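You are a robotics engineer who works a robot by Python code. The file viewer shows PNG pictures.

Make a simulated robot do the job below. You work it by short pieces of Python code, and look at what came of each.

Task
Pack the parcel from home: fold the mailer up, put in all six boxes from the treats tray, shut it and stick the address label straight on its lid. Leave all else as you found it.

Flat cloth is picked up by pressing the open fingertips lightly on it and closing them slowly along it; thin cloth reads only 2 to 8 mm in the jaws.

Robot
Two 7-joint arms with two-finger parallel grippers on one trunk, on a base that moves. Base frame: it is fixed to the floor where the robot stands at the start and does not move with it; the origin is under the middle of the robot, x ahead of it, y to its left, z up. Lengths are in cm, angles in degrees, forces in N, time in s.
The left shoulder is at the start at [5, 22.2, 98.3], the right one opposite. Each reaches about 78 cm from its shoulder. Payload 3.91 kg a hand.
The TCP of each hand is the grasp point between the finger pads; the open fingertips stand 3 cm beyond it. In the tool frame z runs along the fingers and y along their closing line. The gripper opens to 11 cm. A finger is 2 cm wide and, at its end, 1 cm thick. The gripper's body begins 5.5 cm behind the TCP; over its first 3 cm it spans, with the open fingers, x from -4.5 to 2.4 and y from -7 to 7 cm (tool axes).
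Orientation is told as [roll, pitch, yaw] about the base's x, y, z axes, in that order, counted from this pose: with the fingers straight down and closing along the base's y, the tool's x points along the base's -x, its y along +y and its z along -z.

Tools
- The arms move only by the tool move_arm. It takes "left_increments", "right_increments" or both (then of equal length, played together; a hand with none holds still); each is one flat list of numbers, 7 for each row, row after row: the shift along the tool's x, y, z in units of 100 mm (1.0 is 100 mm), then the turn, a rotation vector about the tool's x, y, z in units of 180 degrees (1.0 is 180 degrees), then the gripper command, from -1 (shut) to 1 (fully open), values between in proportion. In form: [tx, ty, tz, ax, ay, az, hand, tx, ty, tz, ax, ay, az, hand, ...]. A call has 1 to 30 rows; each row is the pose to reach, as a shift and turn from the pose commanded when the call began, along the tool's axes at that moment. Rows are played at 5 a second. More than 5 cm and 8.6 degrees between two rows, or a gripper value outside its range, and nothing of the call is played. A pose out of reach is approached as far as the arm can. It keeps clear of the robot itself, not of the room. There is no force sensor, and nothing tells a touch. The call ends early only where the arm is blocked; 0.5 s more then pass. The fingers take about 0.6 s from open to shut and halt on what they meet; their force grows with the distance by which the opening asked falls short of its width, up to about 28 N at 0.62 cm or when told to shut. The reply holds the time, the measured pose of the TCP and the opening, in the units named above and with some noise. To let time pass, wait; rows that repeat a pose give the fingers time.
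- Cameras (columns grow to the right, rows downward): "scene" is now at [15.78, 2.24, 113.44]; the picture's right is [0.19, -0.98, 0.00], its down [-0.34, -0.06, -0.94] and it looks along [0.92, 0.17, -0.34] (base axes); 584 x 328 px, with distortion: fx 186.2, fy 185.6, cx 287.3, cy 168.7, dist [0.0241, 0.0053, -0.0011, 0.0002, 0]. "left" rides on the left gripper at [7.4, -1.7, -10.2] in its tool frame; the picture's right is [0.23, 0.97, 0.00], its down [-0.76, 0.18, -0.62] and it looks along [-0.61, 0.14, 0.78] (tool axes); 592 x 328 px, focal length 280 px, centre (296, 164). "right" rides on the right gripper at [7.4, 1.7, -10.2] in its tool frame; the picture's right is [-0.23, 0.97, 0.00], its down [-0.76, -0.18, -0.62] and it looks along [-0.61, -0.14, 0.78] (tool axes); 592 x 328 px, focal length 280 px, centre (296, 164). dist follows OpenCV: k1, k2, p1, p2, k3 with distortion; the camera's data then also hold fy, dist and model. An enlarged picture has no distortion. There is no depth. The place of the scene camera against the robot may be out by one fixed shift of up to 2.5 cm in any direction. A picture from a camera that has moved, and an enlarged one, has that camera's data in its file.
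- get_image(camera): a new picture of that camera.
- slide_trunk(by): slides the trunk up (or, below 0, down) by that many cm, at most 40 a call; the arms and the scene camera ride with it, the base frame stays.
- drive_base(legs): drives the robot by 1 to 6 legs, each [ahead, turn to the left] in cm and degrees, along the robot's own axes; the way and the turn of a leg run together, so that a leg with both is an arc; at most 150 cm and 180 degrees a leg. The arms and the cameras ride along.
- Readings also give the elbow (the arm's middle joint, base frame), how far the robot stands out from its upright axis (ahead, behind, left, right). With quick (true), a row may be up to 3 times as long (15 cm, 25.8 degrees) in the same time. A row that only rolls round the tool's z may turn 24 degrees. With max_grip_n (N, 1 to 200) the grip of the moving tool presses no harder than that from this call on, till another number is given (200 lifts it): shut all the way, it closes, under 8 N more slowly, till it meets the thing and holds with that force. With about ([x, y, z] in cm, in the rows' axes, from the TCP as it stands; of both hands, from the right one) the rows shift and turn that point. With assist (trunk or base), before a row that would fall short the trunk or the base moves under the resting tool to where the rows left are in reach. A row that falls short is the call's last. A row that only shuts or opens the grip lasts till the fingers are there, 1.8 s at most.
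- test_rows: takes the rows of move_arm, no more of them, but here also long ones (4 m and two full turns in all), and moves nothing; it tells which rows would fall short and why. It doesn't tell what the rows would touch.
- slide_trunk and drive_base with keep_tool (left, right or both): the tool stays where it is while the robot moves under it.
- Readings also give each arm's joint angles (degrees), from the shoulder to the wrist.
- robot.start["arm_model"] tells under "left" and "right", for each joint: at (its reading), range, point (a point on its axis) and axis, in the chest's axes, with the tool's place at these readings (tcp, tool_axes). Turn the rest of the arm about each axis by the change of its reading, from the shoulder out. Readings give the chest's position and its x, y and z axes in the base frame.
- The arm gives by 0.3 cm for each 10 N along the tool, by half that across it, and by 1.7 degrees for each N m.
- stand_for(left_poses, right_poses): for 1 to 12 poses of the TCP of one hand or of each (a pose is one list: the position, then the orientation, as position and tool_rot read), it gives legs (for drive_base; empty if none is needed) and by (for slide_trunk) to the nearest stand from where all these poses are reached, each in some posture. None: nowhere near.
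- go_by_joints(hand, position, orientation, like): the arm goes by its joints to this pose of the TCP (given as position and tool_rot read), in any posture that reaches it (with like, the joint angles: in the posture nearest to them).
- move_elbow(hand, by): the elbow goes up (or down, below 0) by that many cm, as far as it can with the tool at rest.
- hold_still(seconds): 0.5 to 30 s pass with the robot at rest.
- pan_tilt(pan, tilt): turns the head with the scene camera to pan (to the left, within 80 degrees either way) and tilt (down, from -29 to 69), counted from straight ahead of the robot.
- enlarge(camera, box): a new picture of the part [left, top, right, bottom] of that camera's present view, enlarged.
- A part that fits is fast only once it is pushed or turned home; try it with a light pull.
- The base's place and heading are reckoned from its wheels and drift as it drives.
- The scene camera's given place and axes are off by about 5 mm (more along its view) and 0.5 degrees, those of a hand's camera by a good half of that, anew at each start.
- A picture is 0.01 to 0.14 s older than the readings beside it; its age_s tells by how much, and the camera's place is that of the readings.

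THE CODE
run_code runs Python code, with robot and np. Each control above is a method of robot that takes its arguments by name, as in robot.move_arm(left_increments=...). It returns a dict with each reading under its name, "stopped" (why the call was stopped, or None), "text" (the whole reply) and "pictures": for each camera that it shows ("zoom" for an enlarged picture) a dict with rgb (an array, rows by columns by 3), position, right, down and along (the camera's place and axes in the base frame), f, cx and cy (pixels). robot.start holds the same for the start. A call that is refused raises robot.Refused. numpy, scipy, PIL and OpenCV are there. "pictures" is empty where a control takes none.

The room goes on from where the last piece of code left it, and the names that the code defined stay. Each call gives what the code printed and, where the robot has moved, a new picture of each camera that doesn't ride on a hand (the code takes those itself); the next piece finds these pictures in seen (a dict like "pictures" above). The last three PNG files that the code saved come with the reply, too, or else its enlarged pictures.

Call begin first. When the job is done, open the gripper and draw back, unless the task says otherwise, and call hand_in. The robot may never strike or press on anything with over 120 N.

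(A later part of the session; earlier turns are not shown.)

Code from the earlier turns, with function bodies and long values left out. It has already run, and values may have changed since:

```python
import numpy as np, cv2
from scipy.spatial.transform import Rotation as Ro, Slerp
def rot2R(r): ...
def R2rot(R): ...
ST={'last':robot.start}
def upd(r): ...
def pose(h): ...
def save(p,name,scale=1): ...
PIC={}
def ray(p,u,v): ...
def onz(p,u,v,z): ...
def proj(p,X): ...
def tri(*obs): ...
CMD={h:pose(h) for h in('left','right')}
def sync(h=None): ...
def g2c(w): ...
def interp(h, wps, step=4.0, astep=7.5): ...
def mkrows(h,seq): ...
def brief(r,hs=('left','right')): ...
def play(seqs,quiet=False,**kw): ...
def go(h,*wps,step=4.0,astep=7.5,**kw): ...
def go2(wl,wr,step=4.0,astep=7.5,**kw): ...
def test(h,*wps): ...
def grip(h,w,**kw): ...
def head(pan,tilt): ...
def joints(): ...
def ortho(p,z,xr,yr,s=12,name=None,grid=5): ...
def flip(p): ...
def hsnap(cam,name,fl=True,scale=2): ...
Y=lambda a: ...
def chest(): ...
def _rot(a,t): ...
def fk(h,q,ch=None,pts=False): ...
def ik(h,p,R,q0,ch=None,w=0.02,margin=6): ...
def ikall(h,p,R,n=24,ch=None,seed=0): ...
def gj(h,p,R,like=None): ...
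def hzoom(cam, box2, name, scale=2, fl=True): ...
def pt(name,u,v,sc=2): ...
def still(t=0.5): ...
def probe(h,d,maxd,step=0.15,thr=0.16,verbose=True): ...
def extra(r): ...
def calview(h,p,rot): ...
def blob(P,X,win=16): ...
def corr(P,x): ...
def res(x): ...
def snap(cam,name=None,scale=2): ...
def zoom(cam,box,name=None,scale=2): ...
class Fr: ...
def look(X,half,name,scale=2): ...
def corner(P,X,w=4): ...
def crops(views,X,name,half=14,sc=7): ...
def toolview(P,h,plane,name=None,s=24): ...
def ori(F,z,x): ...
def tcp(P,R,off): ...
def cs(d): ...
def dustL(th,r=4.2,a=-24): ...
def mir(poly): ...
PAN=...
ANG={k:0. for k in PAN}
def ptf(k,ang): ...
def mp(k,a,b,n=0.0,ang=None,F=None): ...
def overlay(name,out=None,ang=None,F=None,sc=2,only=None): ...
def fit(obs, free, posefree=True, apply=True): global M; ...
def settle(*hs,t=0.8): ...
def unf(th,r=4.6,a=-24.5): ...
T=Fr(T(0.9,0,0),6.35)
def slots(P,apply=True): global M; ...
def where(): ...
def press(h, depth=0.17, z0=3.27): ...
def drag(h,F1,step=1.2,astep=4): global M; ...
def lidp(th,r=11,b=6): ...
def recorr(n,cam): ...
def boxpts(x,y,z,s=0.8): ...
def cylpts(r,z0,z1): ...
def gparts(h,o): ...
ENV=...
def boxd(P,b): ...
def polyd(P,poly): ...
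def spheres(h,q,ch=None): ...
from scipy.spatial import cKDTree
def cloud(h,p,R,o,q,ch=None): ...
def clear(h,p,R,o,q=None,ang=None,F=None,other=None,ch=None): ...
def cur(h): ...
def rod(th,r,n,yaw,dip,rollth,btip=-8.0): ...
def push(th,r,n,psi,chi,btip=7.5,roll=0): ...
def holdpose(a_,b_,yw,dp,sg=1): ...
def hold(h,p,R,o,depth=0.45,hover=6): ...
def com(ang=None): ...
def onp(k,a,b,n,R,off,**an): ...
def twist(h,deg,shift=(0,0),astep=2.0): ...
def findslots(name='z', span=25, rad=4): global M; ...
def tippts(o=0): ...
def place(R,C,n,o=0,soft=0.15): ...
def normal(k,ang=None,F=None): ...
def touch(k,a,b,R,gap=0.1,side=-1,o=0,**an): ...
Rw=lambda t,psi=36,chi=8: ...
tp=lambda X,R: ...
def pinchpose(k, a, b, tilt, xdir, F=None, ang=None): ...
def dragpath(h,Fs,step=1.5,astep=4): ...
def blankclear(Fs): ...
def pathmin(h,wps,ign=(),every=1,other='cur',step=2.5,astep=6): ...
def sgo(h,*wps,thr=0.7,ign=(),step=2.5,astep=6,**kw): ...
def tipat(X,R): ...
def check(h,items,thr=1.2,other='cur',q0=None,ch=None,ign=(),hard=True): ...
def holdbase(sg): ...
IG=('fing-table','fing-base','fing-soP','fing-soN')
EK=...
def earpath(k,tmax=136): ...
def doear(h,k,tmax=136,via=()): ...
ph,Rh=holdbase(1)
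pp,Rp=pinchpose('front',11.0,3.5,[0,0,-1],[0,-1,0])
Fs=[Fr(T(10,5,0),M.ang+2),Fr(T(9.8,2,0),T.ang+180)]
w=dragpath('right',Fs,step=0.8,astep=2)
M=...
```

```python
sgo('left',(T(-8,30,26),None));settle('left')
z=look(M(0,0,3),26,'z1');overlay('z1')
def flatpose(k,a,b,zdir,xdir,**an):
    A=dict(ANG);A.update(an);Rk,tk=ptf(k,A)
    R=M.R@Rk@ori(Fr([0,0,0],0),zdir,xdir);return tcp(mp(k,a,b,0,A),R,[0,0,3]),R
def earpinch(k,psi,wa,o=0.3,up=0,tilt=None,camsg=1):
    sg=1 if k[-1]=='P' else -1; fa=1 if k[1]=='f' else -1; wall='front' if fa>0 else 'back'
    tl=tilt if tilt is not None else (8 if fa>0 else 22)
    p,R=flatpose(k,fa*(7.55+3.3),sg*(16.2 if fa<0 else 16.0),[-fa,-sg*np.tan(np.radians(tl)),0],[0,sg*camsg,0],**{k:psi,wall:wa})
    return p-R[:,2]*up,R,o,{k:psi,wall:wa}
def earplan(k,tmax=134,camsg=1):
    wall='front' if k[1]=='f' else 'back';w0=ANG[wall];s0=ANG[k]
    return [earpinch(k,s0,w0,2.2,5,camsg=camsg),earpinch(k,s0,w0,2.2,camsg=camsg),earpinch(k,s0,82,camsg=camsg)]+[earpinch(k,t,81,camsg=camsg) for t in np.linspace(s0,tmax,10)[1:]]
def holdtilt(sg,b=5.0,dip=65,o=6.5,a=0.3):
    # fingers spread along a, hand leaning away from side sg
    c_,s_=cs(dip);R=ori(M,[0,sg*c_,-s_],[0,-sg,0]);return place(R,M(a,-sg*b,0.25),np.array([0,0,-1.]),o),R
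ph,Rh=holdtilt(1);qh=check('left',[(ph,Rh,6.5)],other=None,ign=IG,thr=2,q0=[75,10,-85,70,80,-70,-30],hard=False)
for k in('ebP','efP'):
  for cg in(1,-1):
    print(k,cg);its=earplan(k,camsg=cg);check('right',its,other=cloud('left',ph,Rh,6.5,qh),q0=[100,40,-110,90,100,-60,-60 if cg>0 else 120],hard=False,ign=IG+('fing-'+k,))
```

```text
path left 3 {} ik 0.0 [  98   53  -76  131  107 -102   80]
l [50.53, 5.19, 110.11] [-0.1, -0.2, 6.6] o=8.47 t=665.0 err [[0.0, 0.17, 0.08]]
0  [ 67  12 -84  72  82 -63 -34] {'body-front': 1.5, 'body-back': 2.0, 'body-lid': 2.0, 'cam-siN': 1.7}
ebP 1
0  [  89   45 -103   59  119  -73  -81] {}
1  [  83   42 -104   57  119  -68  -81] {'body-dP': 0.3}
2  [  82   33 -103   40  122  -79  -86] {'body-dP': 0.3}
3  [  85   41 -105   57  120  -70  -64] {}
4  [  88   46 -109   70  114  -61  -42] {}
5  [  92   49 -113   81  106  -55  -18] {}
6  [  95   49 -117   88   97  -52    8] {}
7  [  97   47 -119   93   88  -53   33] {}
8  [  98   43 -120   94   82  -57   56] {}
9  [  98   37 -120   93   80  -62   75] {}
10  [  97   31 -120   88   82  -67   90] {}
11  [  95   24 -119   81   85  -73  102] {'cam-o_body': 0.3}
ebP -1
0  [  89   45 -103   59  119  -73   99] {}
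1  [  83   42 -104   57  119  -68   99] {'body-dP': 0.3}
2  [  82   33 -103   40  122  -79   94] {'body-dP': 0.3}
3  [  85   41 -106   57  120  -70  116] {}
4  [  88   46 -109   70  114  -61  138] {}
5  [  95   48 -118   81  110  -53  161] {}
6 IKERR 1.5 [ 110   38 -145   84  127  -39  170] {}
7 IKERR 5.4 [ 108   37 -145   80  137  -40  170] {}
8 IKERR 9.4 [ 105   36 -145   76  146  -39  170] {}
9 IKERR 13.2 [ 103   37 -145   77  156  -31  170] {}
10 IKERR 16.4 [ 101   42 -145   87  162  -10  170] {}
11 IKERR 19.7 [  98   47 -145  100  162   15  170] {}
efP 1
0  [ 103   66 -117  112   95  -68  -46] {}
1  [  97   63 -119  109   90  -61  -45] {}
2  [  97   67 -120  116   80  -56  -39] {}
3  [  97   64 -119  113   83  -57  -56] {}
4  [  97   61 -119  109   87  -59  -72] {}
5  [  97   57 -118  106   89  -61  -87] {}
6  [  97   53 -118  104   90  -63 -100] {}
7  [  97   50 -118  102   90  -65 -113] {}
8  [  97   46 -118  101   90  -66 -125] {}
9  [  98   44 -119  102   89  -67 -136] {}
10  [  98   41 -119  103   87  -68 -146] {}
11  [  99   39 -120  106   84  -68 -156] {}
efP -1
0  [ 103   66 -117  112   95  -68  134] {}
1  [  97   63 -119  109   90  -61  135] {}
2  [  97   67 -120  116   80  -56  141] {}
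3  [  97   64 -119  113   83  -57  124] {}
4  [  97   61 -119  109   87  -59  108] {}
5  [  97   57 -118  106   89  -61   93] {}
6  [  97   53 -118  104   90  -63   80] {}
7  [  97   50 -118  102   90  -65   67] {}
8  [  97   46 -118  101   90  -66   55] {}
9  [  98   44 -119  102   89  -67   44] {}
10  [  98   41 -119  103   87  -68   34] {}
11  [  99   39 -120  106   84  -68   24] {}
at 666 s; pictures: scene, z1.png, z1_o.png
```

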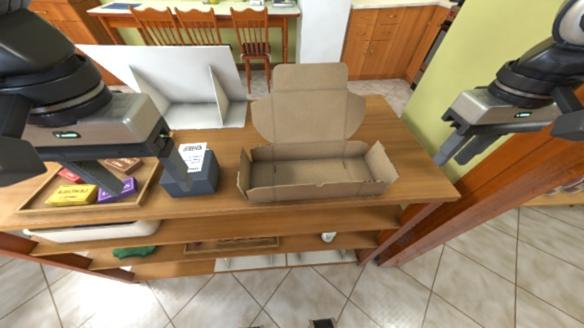

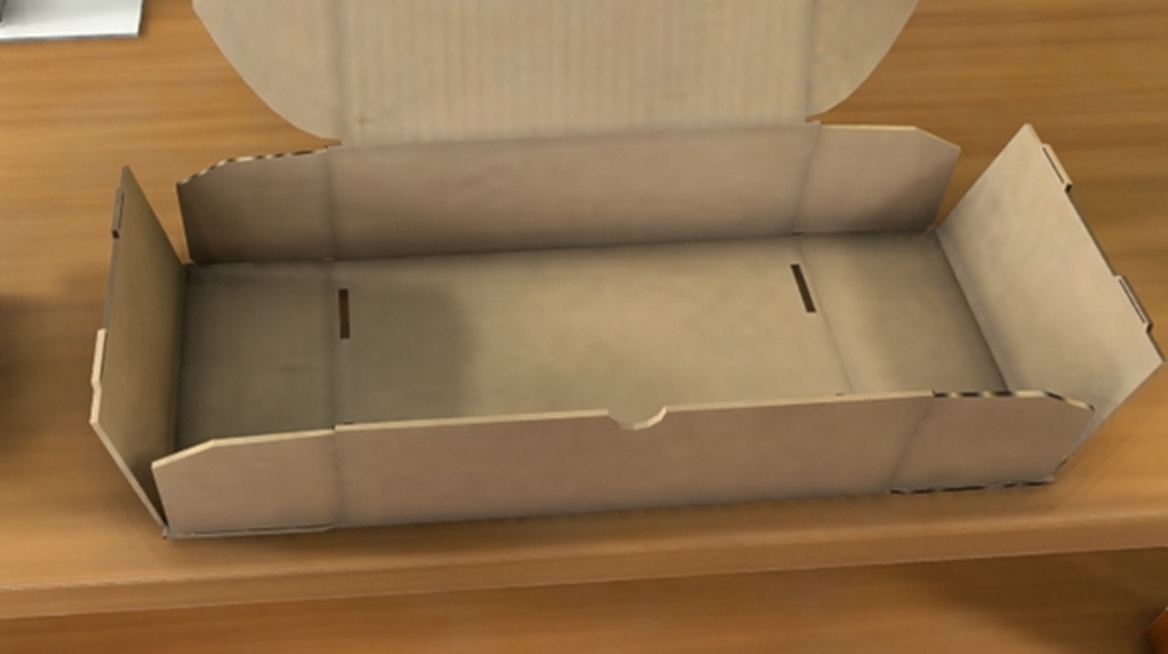

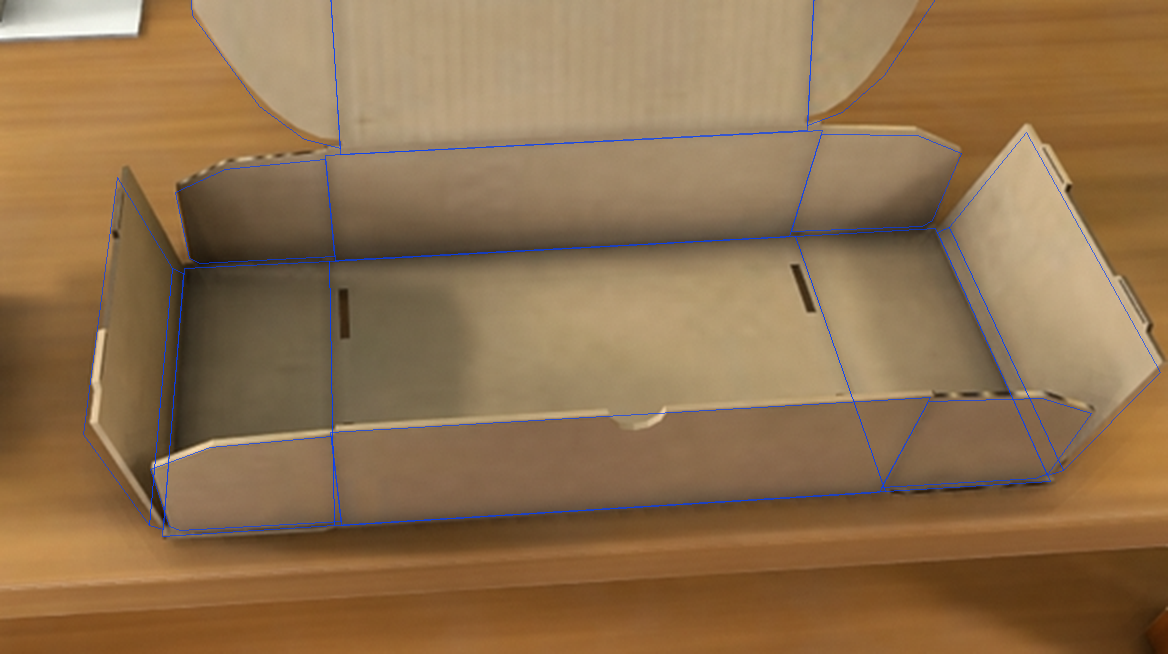

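```python
import inspect
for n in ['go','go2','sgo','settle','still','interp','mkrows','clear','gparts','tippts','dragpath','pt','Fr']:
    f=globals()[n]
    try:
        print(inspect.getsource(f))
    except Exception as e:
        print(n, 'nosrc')
print(PAN); print(ENV); print(IG)
P=look(M(0,0,3),32,'z1');overlay('z1')
print(M,T)
```

```text
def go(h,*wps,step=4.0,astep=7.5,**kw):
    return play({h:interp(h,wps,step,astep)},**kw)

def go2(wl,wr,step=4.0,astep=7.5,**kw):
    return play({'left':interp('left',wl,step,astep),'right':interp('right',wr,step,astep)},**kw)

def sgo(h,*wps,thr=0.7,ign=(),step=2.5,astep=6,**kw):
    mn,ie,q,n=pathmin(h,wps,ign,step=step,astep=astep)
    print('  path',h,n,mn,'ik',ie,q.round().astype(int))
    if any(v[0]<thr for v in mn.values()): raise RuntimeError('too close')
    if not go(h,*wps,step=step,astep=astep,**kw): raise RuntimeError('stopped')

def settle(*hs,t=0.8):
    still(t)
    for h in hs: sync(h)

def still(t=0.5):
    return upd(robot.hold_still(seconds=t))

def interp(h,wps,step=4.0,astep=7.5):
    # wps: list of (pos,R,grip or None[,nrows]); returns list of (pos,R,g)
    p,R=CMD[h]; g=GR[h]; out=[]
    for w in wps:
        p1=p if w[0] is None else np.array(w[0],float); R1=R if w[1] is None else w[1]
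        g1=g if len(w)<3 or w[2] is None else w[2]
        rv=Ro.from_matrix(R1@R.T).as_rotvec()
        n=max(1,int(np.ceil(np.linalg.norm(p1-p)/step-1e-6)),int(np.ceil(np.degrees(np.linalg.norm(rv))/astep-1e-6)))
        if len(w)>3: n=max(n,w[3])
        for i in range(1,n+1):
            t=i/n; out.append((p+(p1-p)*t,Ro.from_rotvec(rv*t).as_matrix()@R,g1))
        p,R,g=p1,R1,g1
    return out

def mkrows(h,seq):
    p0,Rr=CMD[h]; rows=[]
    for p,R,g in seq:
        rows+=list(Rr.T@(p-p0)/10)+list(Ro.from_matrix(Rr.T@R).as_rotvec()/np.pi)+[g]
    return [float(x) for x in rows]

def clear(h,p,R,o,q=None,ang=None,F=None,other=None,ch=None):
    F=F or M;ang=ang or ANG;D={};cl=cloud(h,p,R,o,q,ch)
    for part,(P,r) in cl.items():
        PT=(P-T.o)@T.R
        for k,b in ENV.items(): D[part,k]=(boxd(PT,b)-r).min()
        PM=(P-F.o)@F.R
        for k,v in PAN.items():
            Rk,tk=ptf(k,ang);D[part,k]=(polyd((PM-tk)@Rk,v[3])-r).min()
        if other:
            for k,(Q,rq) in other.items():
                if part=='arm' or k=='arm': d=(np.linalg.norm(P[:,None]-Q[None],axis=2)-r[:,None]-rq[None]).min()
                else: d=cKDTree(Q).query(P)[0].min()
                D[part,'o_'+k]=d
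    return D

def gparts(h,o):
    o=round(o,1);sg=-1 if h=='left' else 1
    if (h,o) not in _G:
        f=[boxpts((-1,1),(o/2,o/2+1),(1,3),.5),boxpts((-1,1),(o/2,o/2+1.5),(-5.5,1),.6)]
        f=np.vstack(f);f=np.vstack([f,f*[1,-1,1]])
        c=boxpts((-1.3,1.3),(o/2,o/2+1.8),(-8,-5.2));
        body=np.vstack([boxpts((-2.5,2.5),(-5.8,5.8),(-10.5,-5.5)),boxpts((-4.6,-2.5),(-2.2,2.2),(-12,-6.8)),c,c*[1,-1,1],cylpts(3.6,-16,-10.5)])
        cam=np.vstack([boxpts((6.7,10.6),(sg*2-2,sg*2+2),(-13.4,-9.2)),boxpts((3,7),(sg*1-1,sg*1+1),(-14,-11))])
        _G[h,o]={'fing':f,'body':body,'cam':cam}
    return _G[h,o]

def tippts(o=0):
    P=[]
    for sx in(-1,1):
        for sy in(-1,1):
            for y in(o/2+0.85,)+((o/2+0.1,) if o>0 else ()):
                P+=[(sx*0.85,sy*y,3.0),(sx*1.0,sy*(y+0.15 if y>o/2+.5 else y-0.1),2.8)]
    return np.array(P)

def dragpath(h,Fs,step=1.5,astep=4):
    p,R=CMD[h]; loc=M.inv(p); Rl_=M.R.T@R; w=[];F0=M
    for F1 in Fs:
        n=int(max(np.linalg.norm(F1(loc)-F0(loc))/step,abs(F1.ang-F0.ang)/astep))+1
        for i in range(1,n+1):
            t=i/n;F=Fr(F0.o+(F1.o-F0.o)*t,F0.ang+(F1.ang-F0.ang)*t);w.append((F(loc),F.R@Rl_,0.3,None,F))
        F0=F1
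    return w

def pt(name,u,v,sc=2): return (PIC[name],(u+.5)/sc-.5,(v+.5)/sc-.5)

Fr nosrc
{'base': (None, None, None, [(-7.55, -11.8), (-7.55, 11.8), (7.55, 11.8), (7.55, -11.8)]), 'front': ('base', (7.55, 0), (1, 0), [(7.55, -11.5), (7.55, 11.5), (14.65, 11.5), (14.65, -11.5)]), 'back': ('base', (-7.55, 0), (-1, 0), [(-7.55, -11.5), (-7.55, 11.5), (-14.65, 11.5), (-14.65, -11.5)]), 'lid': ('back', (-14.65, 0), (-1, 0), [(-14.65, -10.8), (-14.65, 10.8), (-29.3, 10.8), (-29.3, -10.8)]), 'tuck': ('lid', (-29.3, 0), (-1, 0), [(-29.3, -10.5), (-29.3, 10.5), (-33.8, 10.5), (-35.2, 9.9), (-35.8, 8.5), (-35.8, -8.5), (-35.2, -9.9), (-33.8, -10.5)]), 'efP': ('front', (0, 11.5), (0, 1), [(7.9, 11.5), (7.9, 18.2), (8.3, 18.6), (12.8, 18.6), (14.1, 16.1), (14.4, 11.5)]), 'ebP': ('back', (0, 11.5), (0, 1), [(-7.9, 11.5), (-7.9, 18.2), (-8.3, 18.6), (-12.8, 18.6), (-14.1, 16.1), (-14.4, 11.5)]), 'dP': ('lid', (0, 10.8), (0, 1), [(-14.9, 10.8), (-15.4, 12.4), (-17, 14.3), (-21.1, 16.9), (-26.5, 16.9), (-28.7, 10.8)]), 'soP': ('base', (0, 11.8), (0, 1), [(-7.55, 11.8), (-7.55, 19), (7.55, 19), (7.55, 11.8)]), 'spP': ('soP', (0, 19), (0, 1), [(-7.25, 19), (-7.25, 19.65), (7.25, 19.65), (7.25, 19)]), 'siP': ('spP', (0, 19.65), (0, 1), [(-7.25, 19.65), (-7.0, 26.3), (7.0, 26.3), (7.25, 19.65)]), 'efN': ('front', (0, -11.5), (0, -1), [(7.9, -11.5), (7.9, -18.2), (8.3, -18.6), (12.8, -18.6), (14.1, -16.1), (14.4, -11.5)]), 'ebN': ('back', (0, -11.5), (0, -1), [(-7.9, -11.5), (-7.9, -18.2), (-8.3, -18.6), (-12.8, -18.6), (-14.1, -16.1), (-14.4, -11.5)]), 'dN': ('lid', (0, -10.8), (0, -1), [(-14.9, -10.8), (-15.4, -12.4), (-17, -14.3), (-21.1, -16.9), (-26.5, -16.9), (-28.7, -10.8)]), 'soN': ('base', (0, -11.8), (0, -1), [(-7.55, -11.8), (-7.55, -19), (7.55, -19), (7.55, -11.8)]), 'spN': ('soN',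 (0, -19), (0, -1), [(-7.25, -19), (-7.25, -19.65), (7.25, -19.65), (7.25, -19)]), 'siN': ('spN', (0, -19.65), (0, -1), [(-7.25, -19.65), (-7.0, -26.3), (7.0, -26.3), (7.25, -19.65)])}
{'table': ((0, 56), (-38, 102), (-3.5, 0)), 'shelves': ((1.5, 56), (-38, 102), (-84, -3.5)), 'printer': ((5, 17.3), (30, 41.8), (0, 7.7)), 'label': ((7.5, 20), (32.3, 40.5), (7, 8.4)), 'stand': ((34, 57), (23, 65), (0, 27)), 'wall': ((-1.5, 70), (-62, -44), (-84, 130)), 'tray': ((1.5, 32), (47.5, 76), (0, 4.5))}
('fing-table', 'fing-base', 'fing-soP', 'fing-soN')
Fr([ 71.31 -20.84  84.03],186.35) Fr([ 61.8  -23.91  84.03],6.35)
at 666 s; pictures: z1.png, z1_o.png
```

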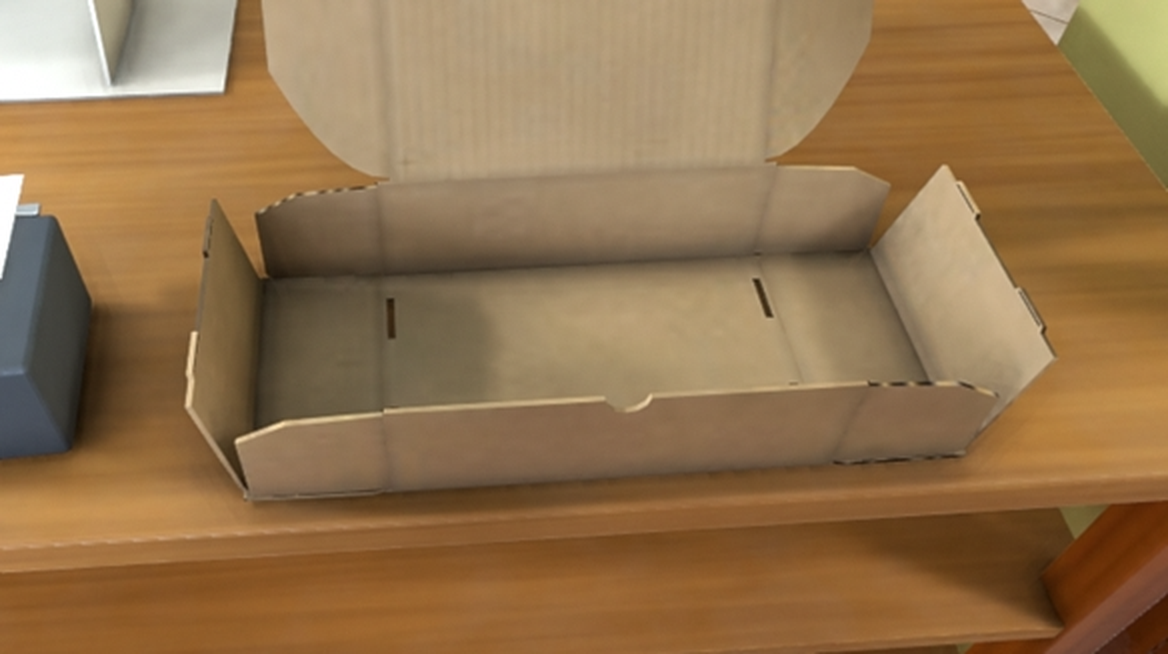

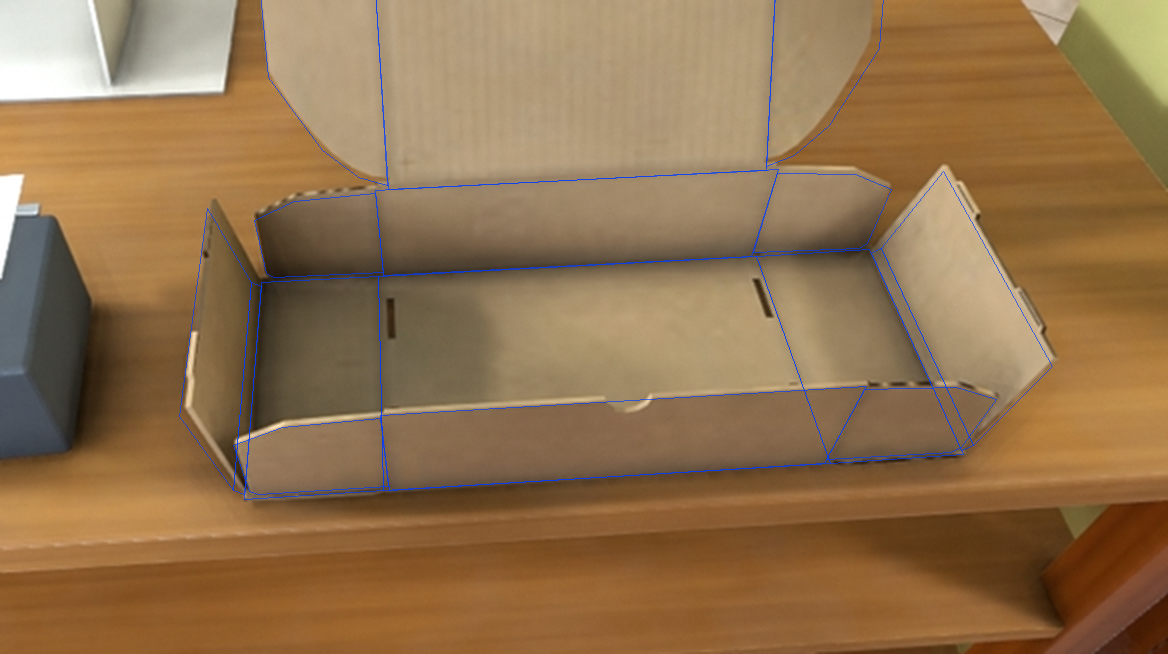

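```python
hp,hR=holdtilt(1,b=7,dip=65)
print(M.inv(hp))
ql=check('left',[(hp+[0,0,9],hR,6.5),(hp,hR,6.5)],thr=2,other=None,hard=False)
oth=cloud('left',hp,hR,6.5,ql)
pl=earplan('ebP')
q=check('right',pl,thr=1.2,other=oth,hard=False)
pl2=earplan('efP')
q=check('right',pl2,thr=1.2,other=oth,hard=False)
```

```text
[ 0.3  -7.44  3.33]
0  [ 77  18 -83  82  90 -69 -30] {}
1  [ 69  16 -87  75  85 -61 -35] {'fing-table': 0.2, 'fing-base': -0.0, 'body-front': 1.5, 'body-efN': 1.5, 'cam-siN': 0.1}
0  [  87   45 -101   59  117  -74  -80] {}
1  [  82   42 -101   57  117  -68  -81] {'fing-ebP': 1.0, 'body-dP': 0.3}
2  [  81   33 -101   40  120  -80  -85] {'fing-ebP': 0.0, 'body-dP': 0.3}
3  [  84   41 -103   57  118  -71  -64] {'fing-ebP': 0.0}
4  [  87   47 -107   70  113  -62  -41] {'fing-ebP': 0.0}
5  [  90   49 -110   81  105  -56  -17] {'fing-ebP': 0.0}
6  [  93   50 -114   88   95  -54    8] {'fing-ebP': 0.0}
7  [  94   48 -116   93   86  -55   33] {'fing-ebP': 0.0}
8  [  95   43 -116   94   81  -59   55] {'fing-ebP': 0.0}
9  [  95   38 -117   93   79  -64   74] {'fing-ebP': 0.0}
10  [  95   32 -116   88   80  -70   89] {'fing-ebP': 0.0}
11  [  93   25 -116   81   82  -75  101] {'fing-ebP': 0.0}
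0  [ 108   65 -122  112   96  -66  -47] {}
1  [ 101   61 -125  109   92  -58  -45] {'fing-efP': 1.0}
2  [ 101   66 -125  116   82  -54  -39] {'fing-efP': 0.0}
3  [ 102   63 -125  113   85  -55  -55] {'fing-efP': 0.0}
4  [ 101   60 -124  109   88  -57  -72] {'fing-efP': 0.0}
5  [ 101   56 -123  106   91  -58  -87] {'fing-efP': 0.0}
6  [ 101   52 -123  104   92  -60 -100] {'fing-efP': 0.0}
7  [ 100   49 -122  102   92  -62 -113] {'fing-efP': 0.0}
8  [ 100   45 -122  101   92  -64 -125] {'fing-efP': 0.0}
9  [ 101   42 -123  102   91  -65 -136] {'fing-efP': 0.0}
10  [ 101   40 -123  103   89  -65 -146] {'fing-efP': 0.0}
11  [ 101   38 -124  106   86  -66 -156] {'fing-efP': 0.0}
at 666 s; pictures: none, as the robot has not moved
```

```python
def holdscore(h,hp,hR,o,pls,h2):
    q,e=ik(h,hp,hR,np.array(ST['last'][h+'_joint angles'],float),None,margin=2)
    D=clear(h,hp,hR,o,q)
    D={f'{a}-{b}':d for (a,b),d in D.items() if f'{a}-{b}' not in IG}
    oth=cloud(h,hp,hR,o,q)
    m2=99
    for cl in pls:
        for part,(P,r) in cl.items():
            for k,(Q,rq) in oth.items():
                if part=='arm' or k=='arm': d=(np.linalg.norm(P[:,None]-Q[None],axis=2)-r[:,None]-rq[None]).min()
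                else: d=cKDTree(Q).query(P)[0].min()
                m2=min(m2,d)
    k=min(D,key=D.get)
    return round(e,1),k,round(D[k],1),round(m2,1)
def clouds(h,pl):
    q=np.array(ST['last'][h+'_joint angles'],float);out=[]
    for it in pl:
        q,e=ik(h,it[0],it[1],q,None,margin=2);out.append(cloud(h,it[0],it[1],it[2],q))
    return out
cls=clouds('right',pl)[-4:]+clouds('right',pl2)[-4:]
for b in (5,6,7,8):
  for dip in (65,72,80):
    hp,hR=holdtilt(1,b=b,dip=dip);print(b,dip,holdscore('left',hp,hR,6.5,cls,'right'))
```

```text
5 65 (np.float64(0.0), 'body-front', np.float64(1.5), np.float64(0.3))
5 72 (np.float64(0.0), 'body-front', np.float64(1.6), np.float64(0.1))
5 80 (np.float64(0.0), 'body-front', np.float64(1.9), np.float64(0.1))
6 65 (np.float64(0.0), 'cam-siN', np.float64(0.8), np.float64(0.9))
6 72 (np.float64(0.0), 'body-front', np.float64(1.6), np.float64(0.2))
6 80 (np.float64(0.0), 'body-front', np.float64(1.9), np.float64(0.1))
7 65 (np.float64(0.0), 'cam-siN', np.float64(0.1), np.float64(1.8))
7 72 (np.float64(0.0), 'body-front', np.float64(1.6), np.float64(0.6))
7 80 (np.float64(0.0), 'body-front', np.float64(1.9), np.float64(0.1))
8 65 (np.float64(0.0), 'cam-siN', np.float64(0.5), np.float64(2.7))
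8 72 (np.float64(0.0), 'body-front', np.float64(1.7), np.float64(1.5))
8 80 (np.float64(0.0), 'body-front', np.float64(1.9), np.float64(0.1))
at 666 s; pictures: none, as the robot has not moved
```

```python
hp,hR=holdtilt(1,b=8,dip=72)
sgo('left',(hp+[0,0,14],hR,g2c(6.5)),(hp+[0,0,6],hR),ign=IG)
hold('left',hp,hR,6.5,depth=0.45)
p0,R0,o0,_=pl[0]
sgo('right',(p0+np.array([0,0,4])+M.R@np.array([2,2,0]),R0,g2c(2.2)),(p0,R0),ign=IG)
settle('right')
look(M(-3,10,5),20,'z1');overlay('z1')
hsnap('right','hr',fl=False);overlay('hr')
```

```text
path left 20 {} ik 0.0 [ 76  15 -84  79  84 -73 -29]
l [69.98, -12.63, 93.52] [-0.1, -17.9, -83.6] o=6.47 t=670.7 err [[-0.14, 0.19, 0.12]]
hold left lag [0.1  0.33 0.51] height 0.06
  path right 18 {} ik 0.0 [  93   44 -112   59  125  -71  -82]
r [80.83, -39.08, 94.67] [0.5, -22.1, 95.2] o=2.16 t=679.0 err [[-0.04, 0.01, -0.21]]
at 680 s; pictures: scene, z1_o.png, hr.png, hr_o.png
```

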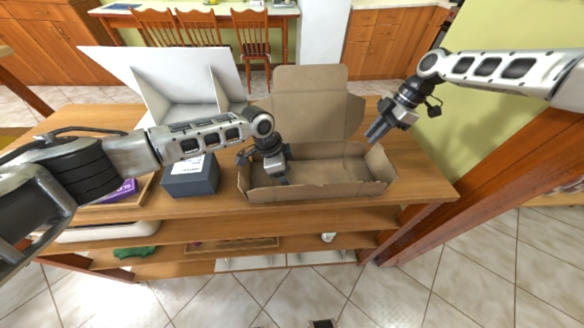

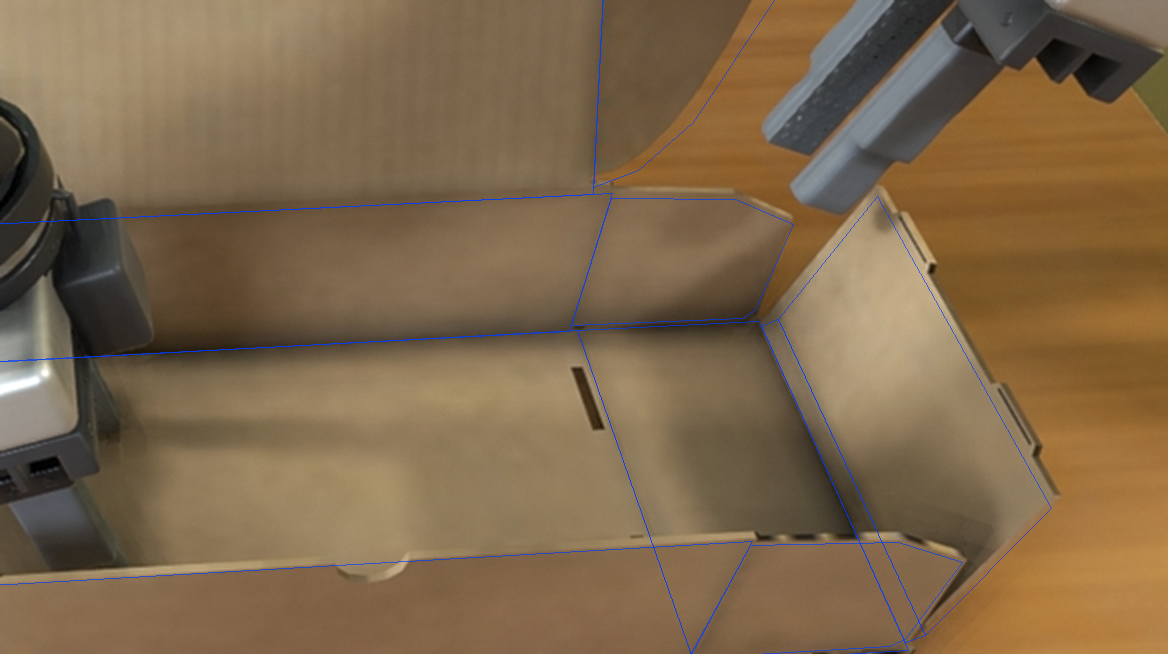

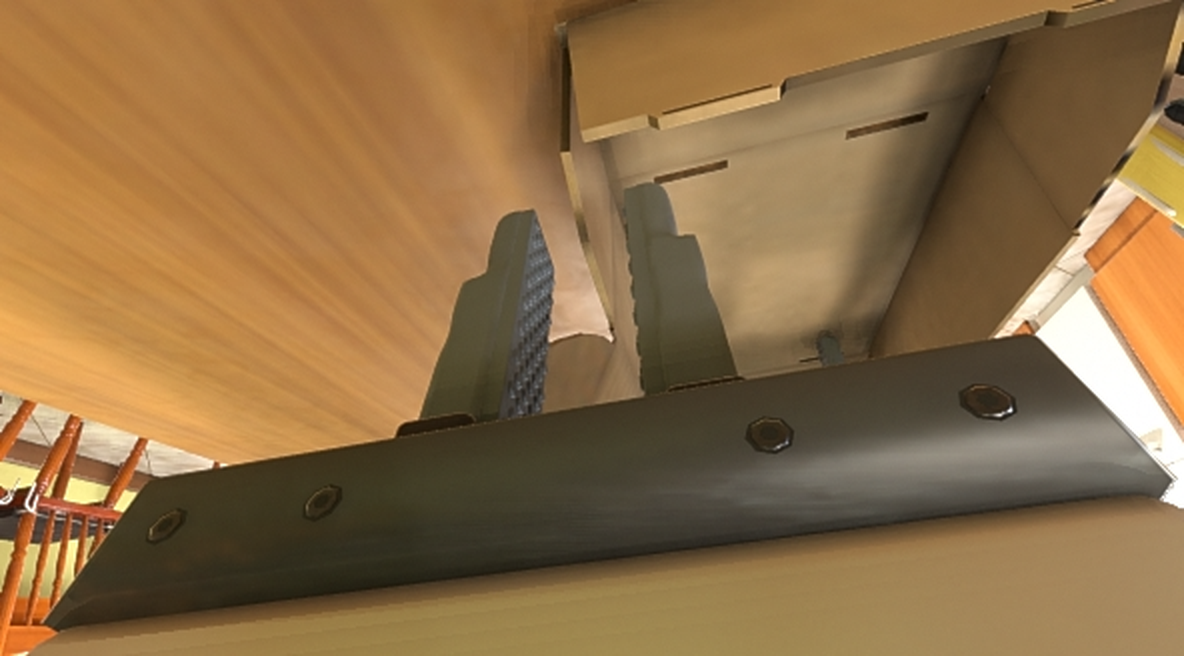

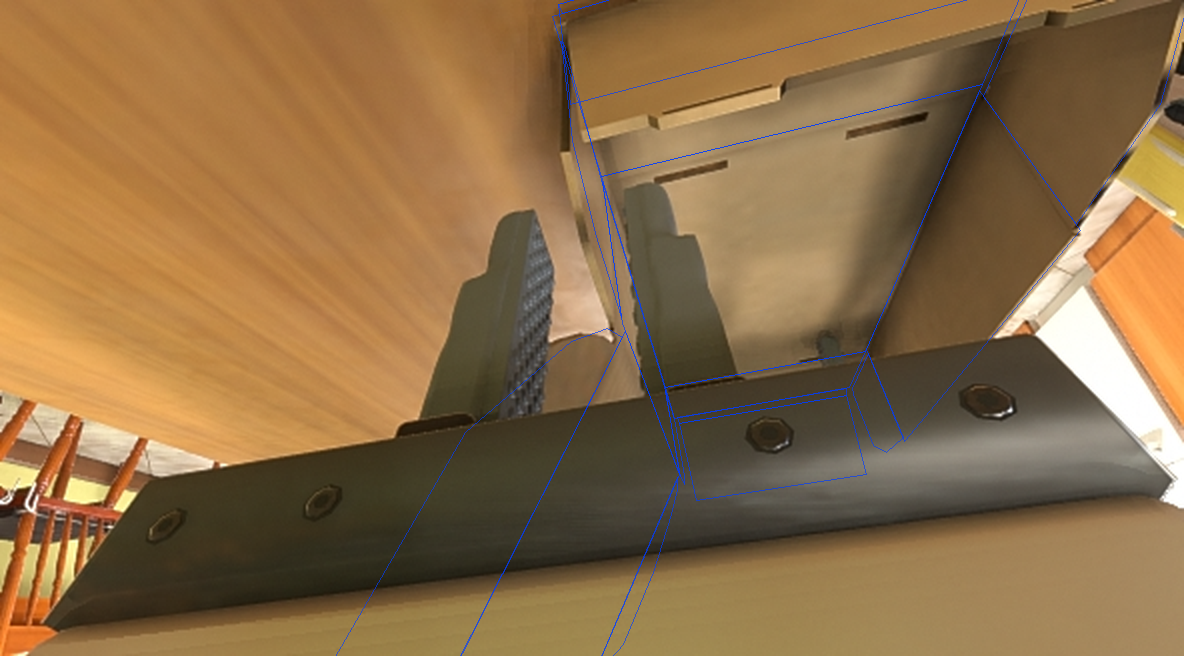

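```python
ANG['back']=87.7
pl=earplan('ebP')
go('right',(pl[1][0],pl[1][1]),step=2);settle('right')
go('right',(pl[1][0],pl[1][1],-1),max_grip_n=12)
still(0.6)
go('right',(pl[2][0],pl[2][1],None,3))
go('right',*[(x[0],x[1]) for x in pl[3:6]],step=1,astep=5)
still()
print(pose('right')[0]-CMD['right'][0],pose('left')[0]-CMD['left'][0],ST['last']['right_opening'])
look(M(-3,10,5),20,'z1');overlay('z1',ang={**ANG,**pl[5][3]})
hsnap('right','hr',fl=False);overlay('hr',ang={**ANG,**pl[5][3]})
```

```text
r [80.76, -39.41, 89.99] [1.6, 0.4, -0.8] o=2.16 t=682.9 err [[-0.11, -2.2, -0.25]]
r [82.95, -39.87, 89.43] [3.5, 2.3, -0.4] o=0.0 t=685.0 err [[2.08, -2.66, -0.81]]
r [82.94, -40.38, 89.29] [8.5, 2.4, -2.9] o=0.0 t=686.5 err [[1.47, -3.24, -0.91]]
r [84.81, -37.03, 89.62] [-9.3, 1.6, -44.5] o=0.0 t=688.8 err [[7.39, -1.18, -1.2]]
[ 7.39 -1.18 -1.2 ] [0.23 0.39 0.49] 0.0
at 689 s; pictures: scene, z1_o.png, hr.png, hr_o.png
```

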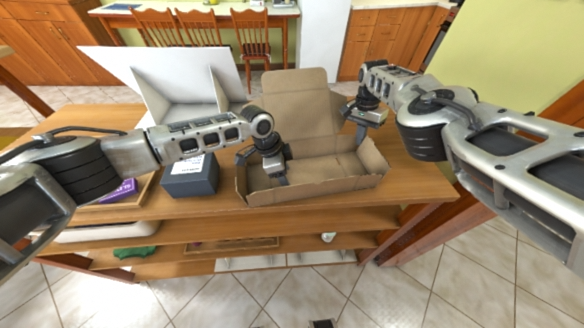

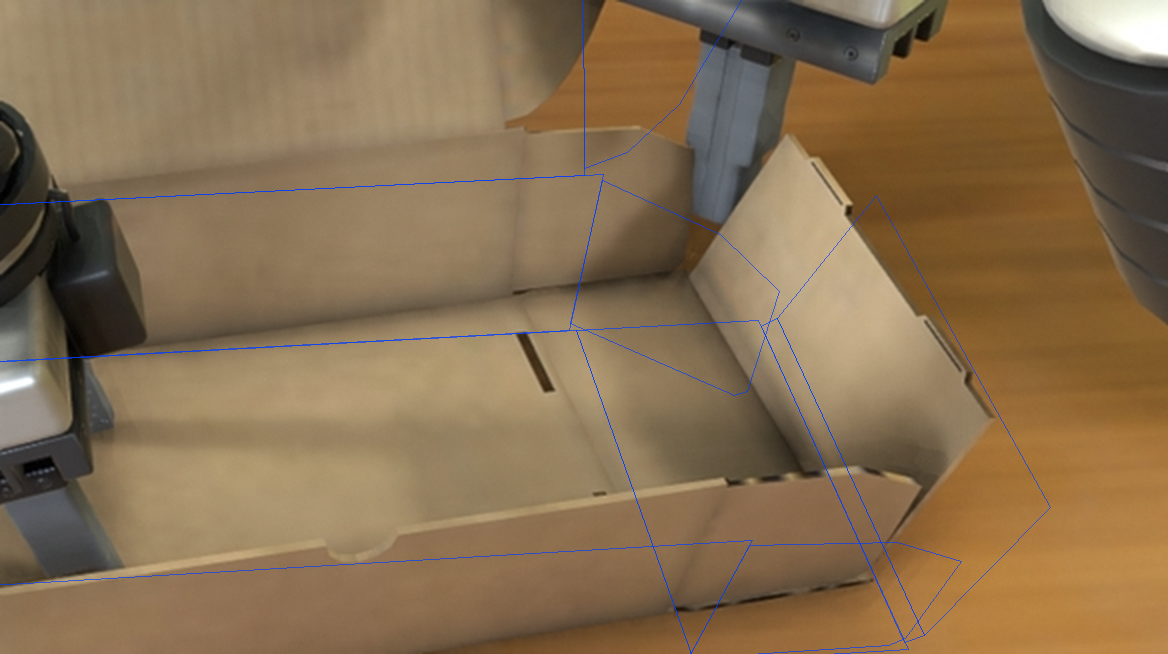

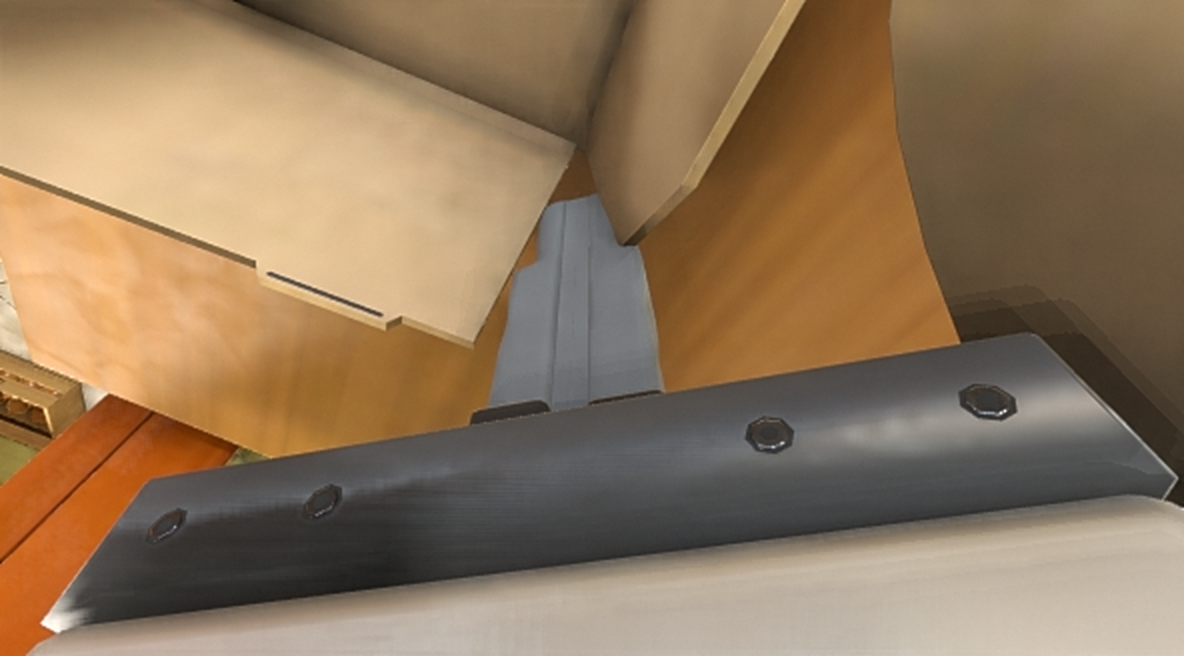

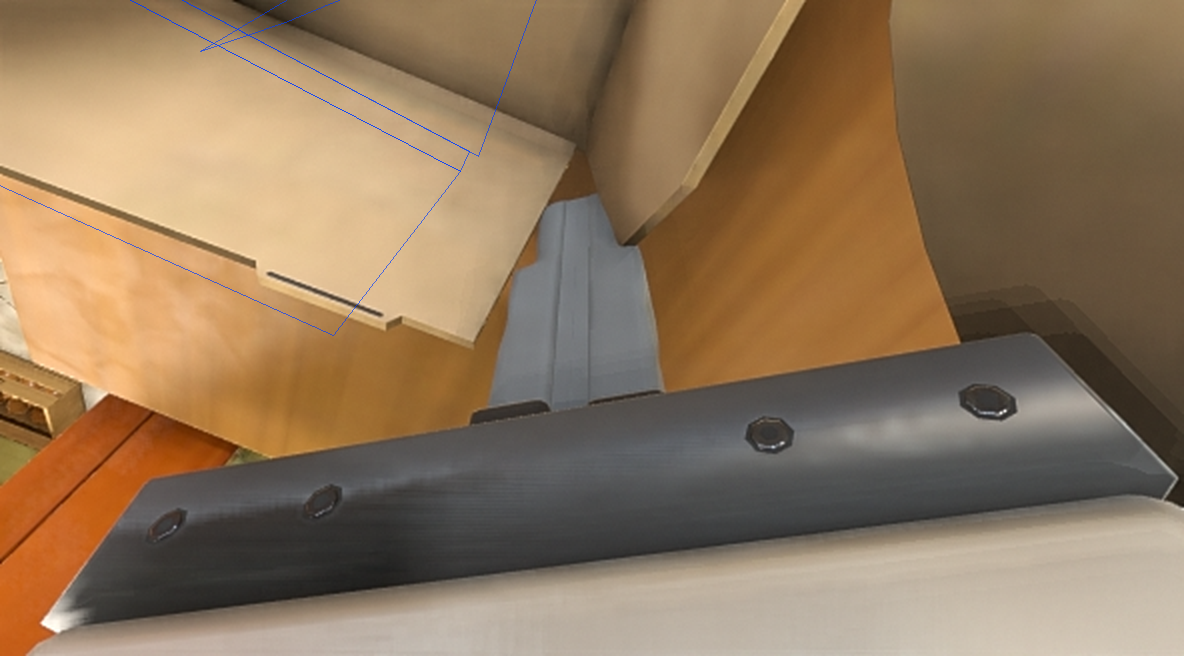

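```python
import types
used=set()
for n,f in list(globals().items()):
    if isinstance(f,types.FunctionType):
        def names(c):
            s=set(c.co_names)
            for k in c.co_consts:
                if isinstance(k,types.CodeType): s|=names(k)
            return s
        used|={x for x in names(f.__code__) if x in globals() and not isinstance(globals()[x],(types.FunctionType,types.ModuleType,type))}
print(sorted(used))
print(R0)
```

```text
['AM', 'ANG', 'CAL', 'CMD', 'CX', 'EK', 'ENV', 'GR', 'HZ', 'IDX', 'IG', 'M', 'OBS', 'PAN', 'PIC', 'R', 'R0', 'Rl', 'Rv', 'SLOT', 'ST', 'T', 'ZT', '_G', 'c_', 'offC', 'r_', 'robot', 'roll', 'x']
[[ 0.08 -1.   -0.04]
 [-0.92 -0.09  0.37]
 [-0.37  0.01 -0.93]]
at 689 s; pictures: none, as the robot has not moved
```

```python
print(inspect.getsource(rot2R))
for n,f in list(globals().items()):
    if isinstance(f,types.FunctionType):
        s=names(f.__code__)
        k=s&{'R0','R','Rl','Rv','c_','r_','x','roll','offC','EK'}
        if k: print(n,k)
R0=np.diag([-1.,1,-1])
def rot2R(r,_B=np.diag([-1.,1,-1])): return Ro.from_euler('xyz',r,degrees=True).as_matrix()@_B
still()
for h in('left','right'):
    a,B=fk(h,ST['last'][h+'_joint angles']);p,R=pose(h)
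    print(h,(a-p).round(2),np.degrees(Ro.from_matrix(B@R.T).magnitude()).round(2), np.degrees(Ro.from_matrix(CMD[h][1]@R.T).magnitude()).round(2))
```

```text
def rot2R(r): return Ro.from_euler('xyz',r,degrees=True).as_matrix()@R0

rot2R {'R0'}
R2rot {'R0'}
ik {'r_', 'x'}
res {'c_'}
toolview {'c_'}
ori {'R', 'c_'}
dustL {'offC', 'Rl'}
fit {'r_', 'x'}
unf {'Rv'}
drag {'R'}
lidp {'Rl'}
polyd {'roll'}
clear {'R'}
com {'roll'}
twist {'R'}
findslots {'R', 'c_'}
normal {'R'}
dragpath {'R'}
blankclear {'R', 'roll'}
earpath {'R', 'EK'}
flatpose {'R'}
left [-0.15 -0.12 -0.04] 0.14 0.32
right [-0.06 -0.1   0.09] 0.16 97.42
at 690 s; pictures: scene
```

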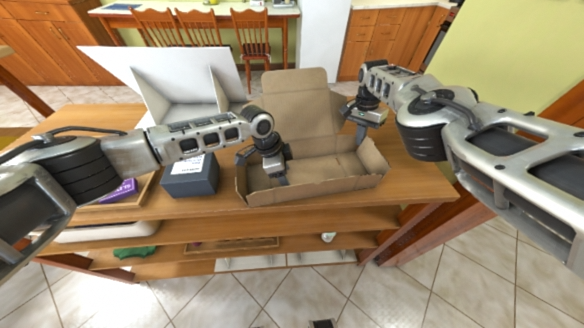

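```python
def R2rot(R,_B=np.diag([-1.,1,-1])): return Ro.from_matrix(R@_B).as_euler('xyz',degrees=True)
sync('right')
p,Rr_=CMD['right']
go('right',(p-Rr_[:,2]*4,Rr_),step=1.5)
go('right',(p-Rr_[:,2]*4+np.array([0,0,8])+M.R@np.array([1,3,0]),Rr_),step=2.5)
settle('right')
look(M(0,0,3),30,'z1');overlay('z1')
```

```text
r [85.2, -36.23, 93.12] [-9.9, 1.9, -44.3] o=0.0 t=690.8 err [[-0.15, 0.42, -0.45]]
r [84.81, -39.06, 101.21] [-9.6, 2.4, -44.1] o=0.0 t=692.7 err [[0.13, 0.68, -0.36]]
at 694 s; pictures: scene, z1.png, z1_o.png
```

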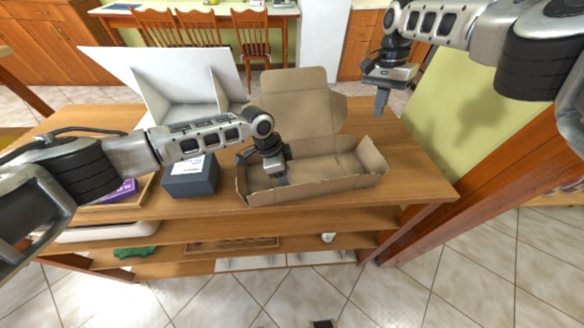

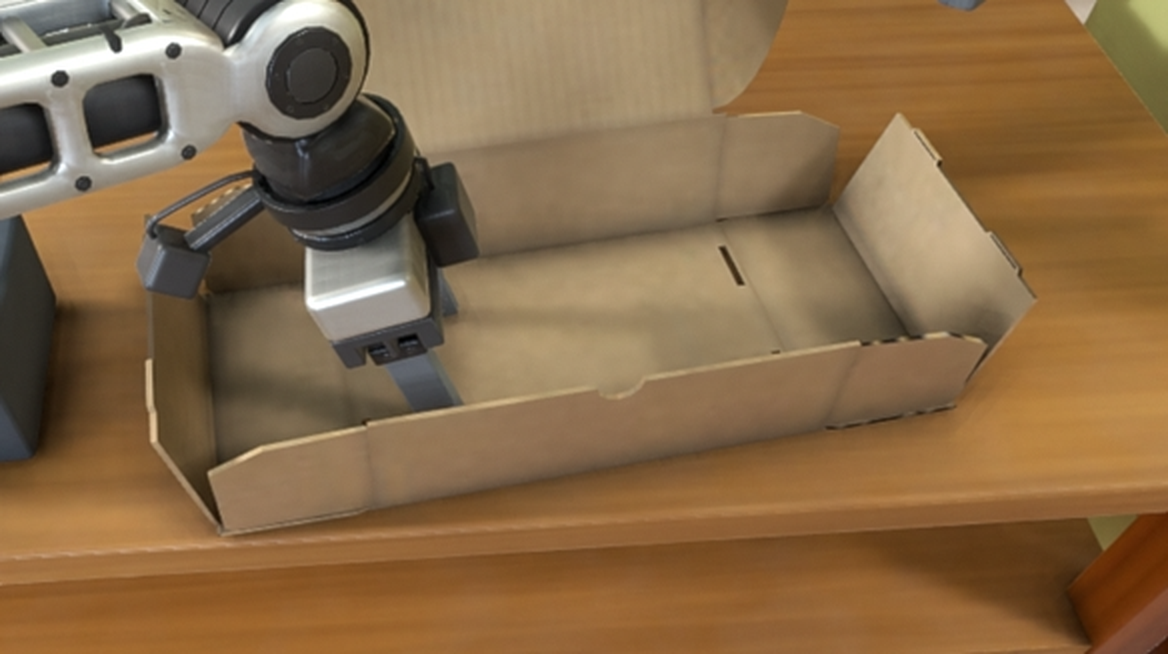

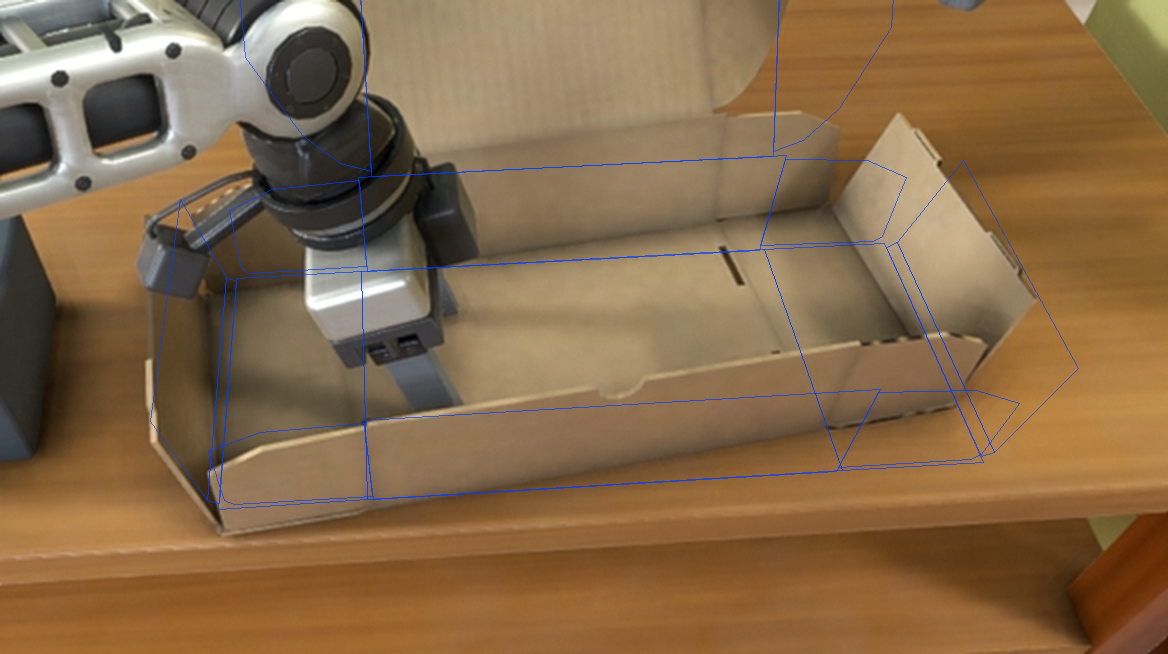

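```python
fit([('z1',733,266,'base',-3.98,11.15),('z1',983,341,'efP',12.8,18.6),('z1',212,472,'efN',12.8,-18.6),('z1',838,127,'ebP',-12.8,18.6),('z1',620,385,'front',14.65,0),
('z1',960,402,'soP',7.55,19),('z1',222,531,'soN',7.55,-19),('z1',900,114,'siP',-7,26.3),('z1',1036,296,'siP',7,26.3),('z1',723,116,'back',-14.5,11.5),('z1',720,220,'base',-7.55,11.6),('z1',155,440,'siN',7,-26.3)],['front','back','siP','siN'])
overlay('z1')
print(T.inv(M.o),M.ang-T.ang)
pl=earplan('ebP');pl2=earplan('efP')
q=check('right',pl,thr=1.2,hard=False,q0=[93,44,-112,59,125,-71,-82])
q=check('right',pl2,thr=1.2,hard=False,q0=[93,44,-112,59,125,-71,-82])
```

```text
Fr([ 72.45 -19.8   84.03],193.69) {'front': 88.4, 'back': 74.2, 'siP': 44.2, 'siN': 42.2} res cm [0.16 0.18 0.04 0.17 0.17 0.31 0.08 0.11 0.29 0.24 0.17 0.27]
[11.04  2.91  0.  ] 187.34340740006562
0 IKERR 3.9 [ 83  15 -96   8 115 -94 -99] {}
1 IKERR 3.2 [ 79  13 -97   8 116 -91 -99] {'fing-ebP': 1.0, 'body-dP': 0.3}
2 IKERR 1.0 [  78   14  -96    8  117  -88 -103] {'fing-ebP': 0.0, 'body-dP': 0.3}
3 IKERR 1.1 [ 78  13 -95   4 116 -89 -91] {'fing-ebP': 0.0}
4 IKERR 3.5 [ 78  12 -91   4 112 -88 -77] {'fing-ebP': 0.0}
5 IKERR 5.7 [ 78  11 -87   4 106 -87 -61] {'fing-ebP': 0.0}
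6 IKERR 7.7 [ 78   9 -83   4  98 -86 -44] {'fing-ebP': 0.0}
7 IKERR 9.1 [ 78   5 -79   4  88 -86 -25] {'fing-ebP': 0.0}
8 IKERR 9.8 [ 78   1 -77   4  78 -85  -5] {'fing-ebP': 0.0}
9 IKERR 9.6 [ 78  -3 -76   4  70 -86  16] {'fing-ebP': 0.0}
10 IKERR 8.6 [ 78  -7 -77   4  63 -87  36] {'fing-ebP': 0.0}
11 IKERR 7.0 [ 77 -10 -77   4  58 -88  54] {'fing-ebP': 0.0, 'cam-o_body': 1.1}
0  [ 102   60 -117  103   99  -67  -58] {}
1  [  96   57 -119  100   96  -60  -57] {'fing-efP': 1.0}
2  [  97   61 -120  107   88  -55  -53] {'fing-efP': 0.0}
3  [  96   59 -119  104   90  -56  -69] {'fing-efP': 0.0}
4  [  96   55 -119  100   92  -58  -84] {'fing-efP': 0.0}
5  [  96   52 -118   97   94  -60  -99] {'fing-efP': 0.0}
6  [  96   48 -117   95   94  -62 -112] {'fing-efP': 0.0}
7  [  96   45 -117   94   94  -64 -124] {'fing-efP': 0.0}
8  [  96   42 -118   94   93  -65 -136] {'fing-efP': 0.0}
9  [  96   40 -118   95   91  -66 -147] {'fing-efP': 0.0}
10  [  97   38 -119   97   88  -67 -157] {'fing-efP': 0.0}
11  [  98   37 -120  100   86  -67 -166] {'fing-efP': 0.0}
at 694 s; pictures: z1_o.png
```

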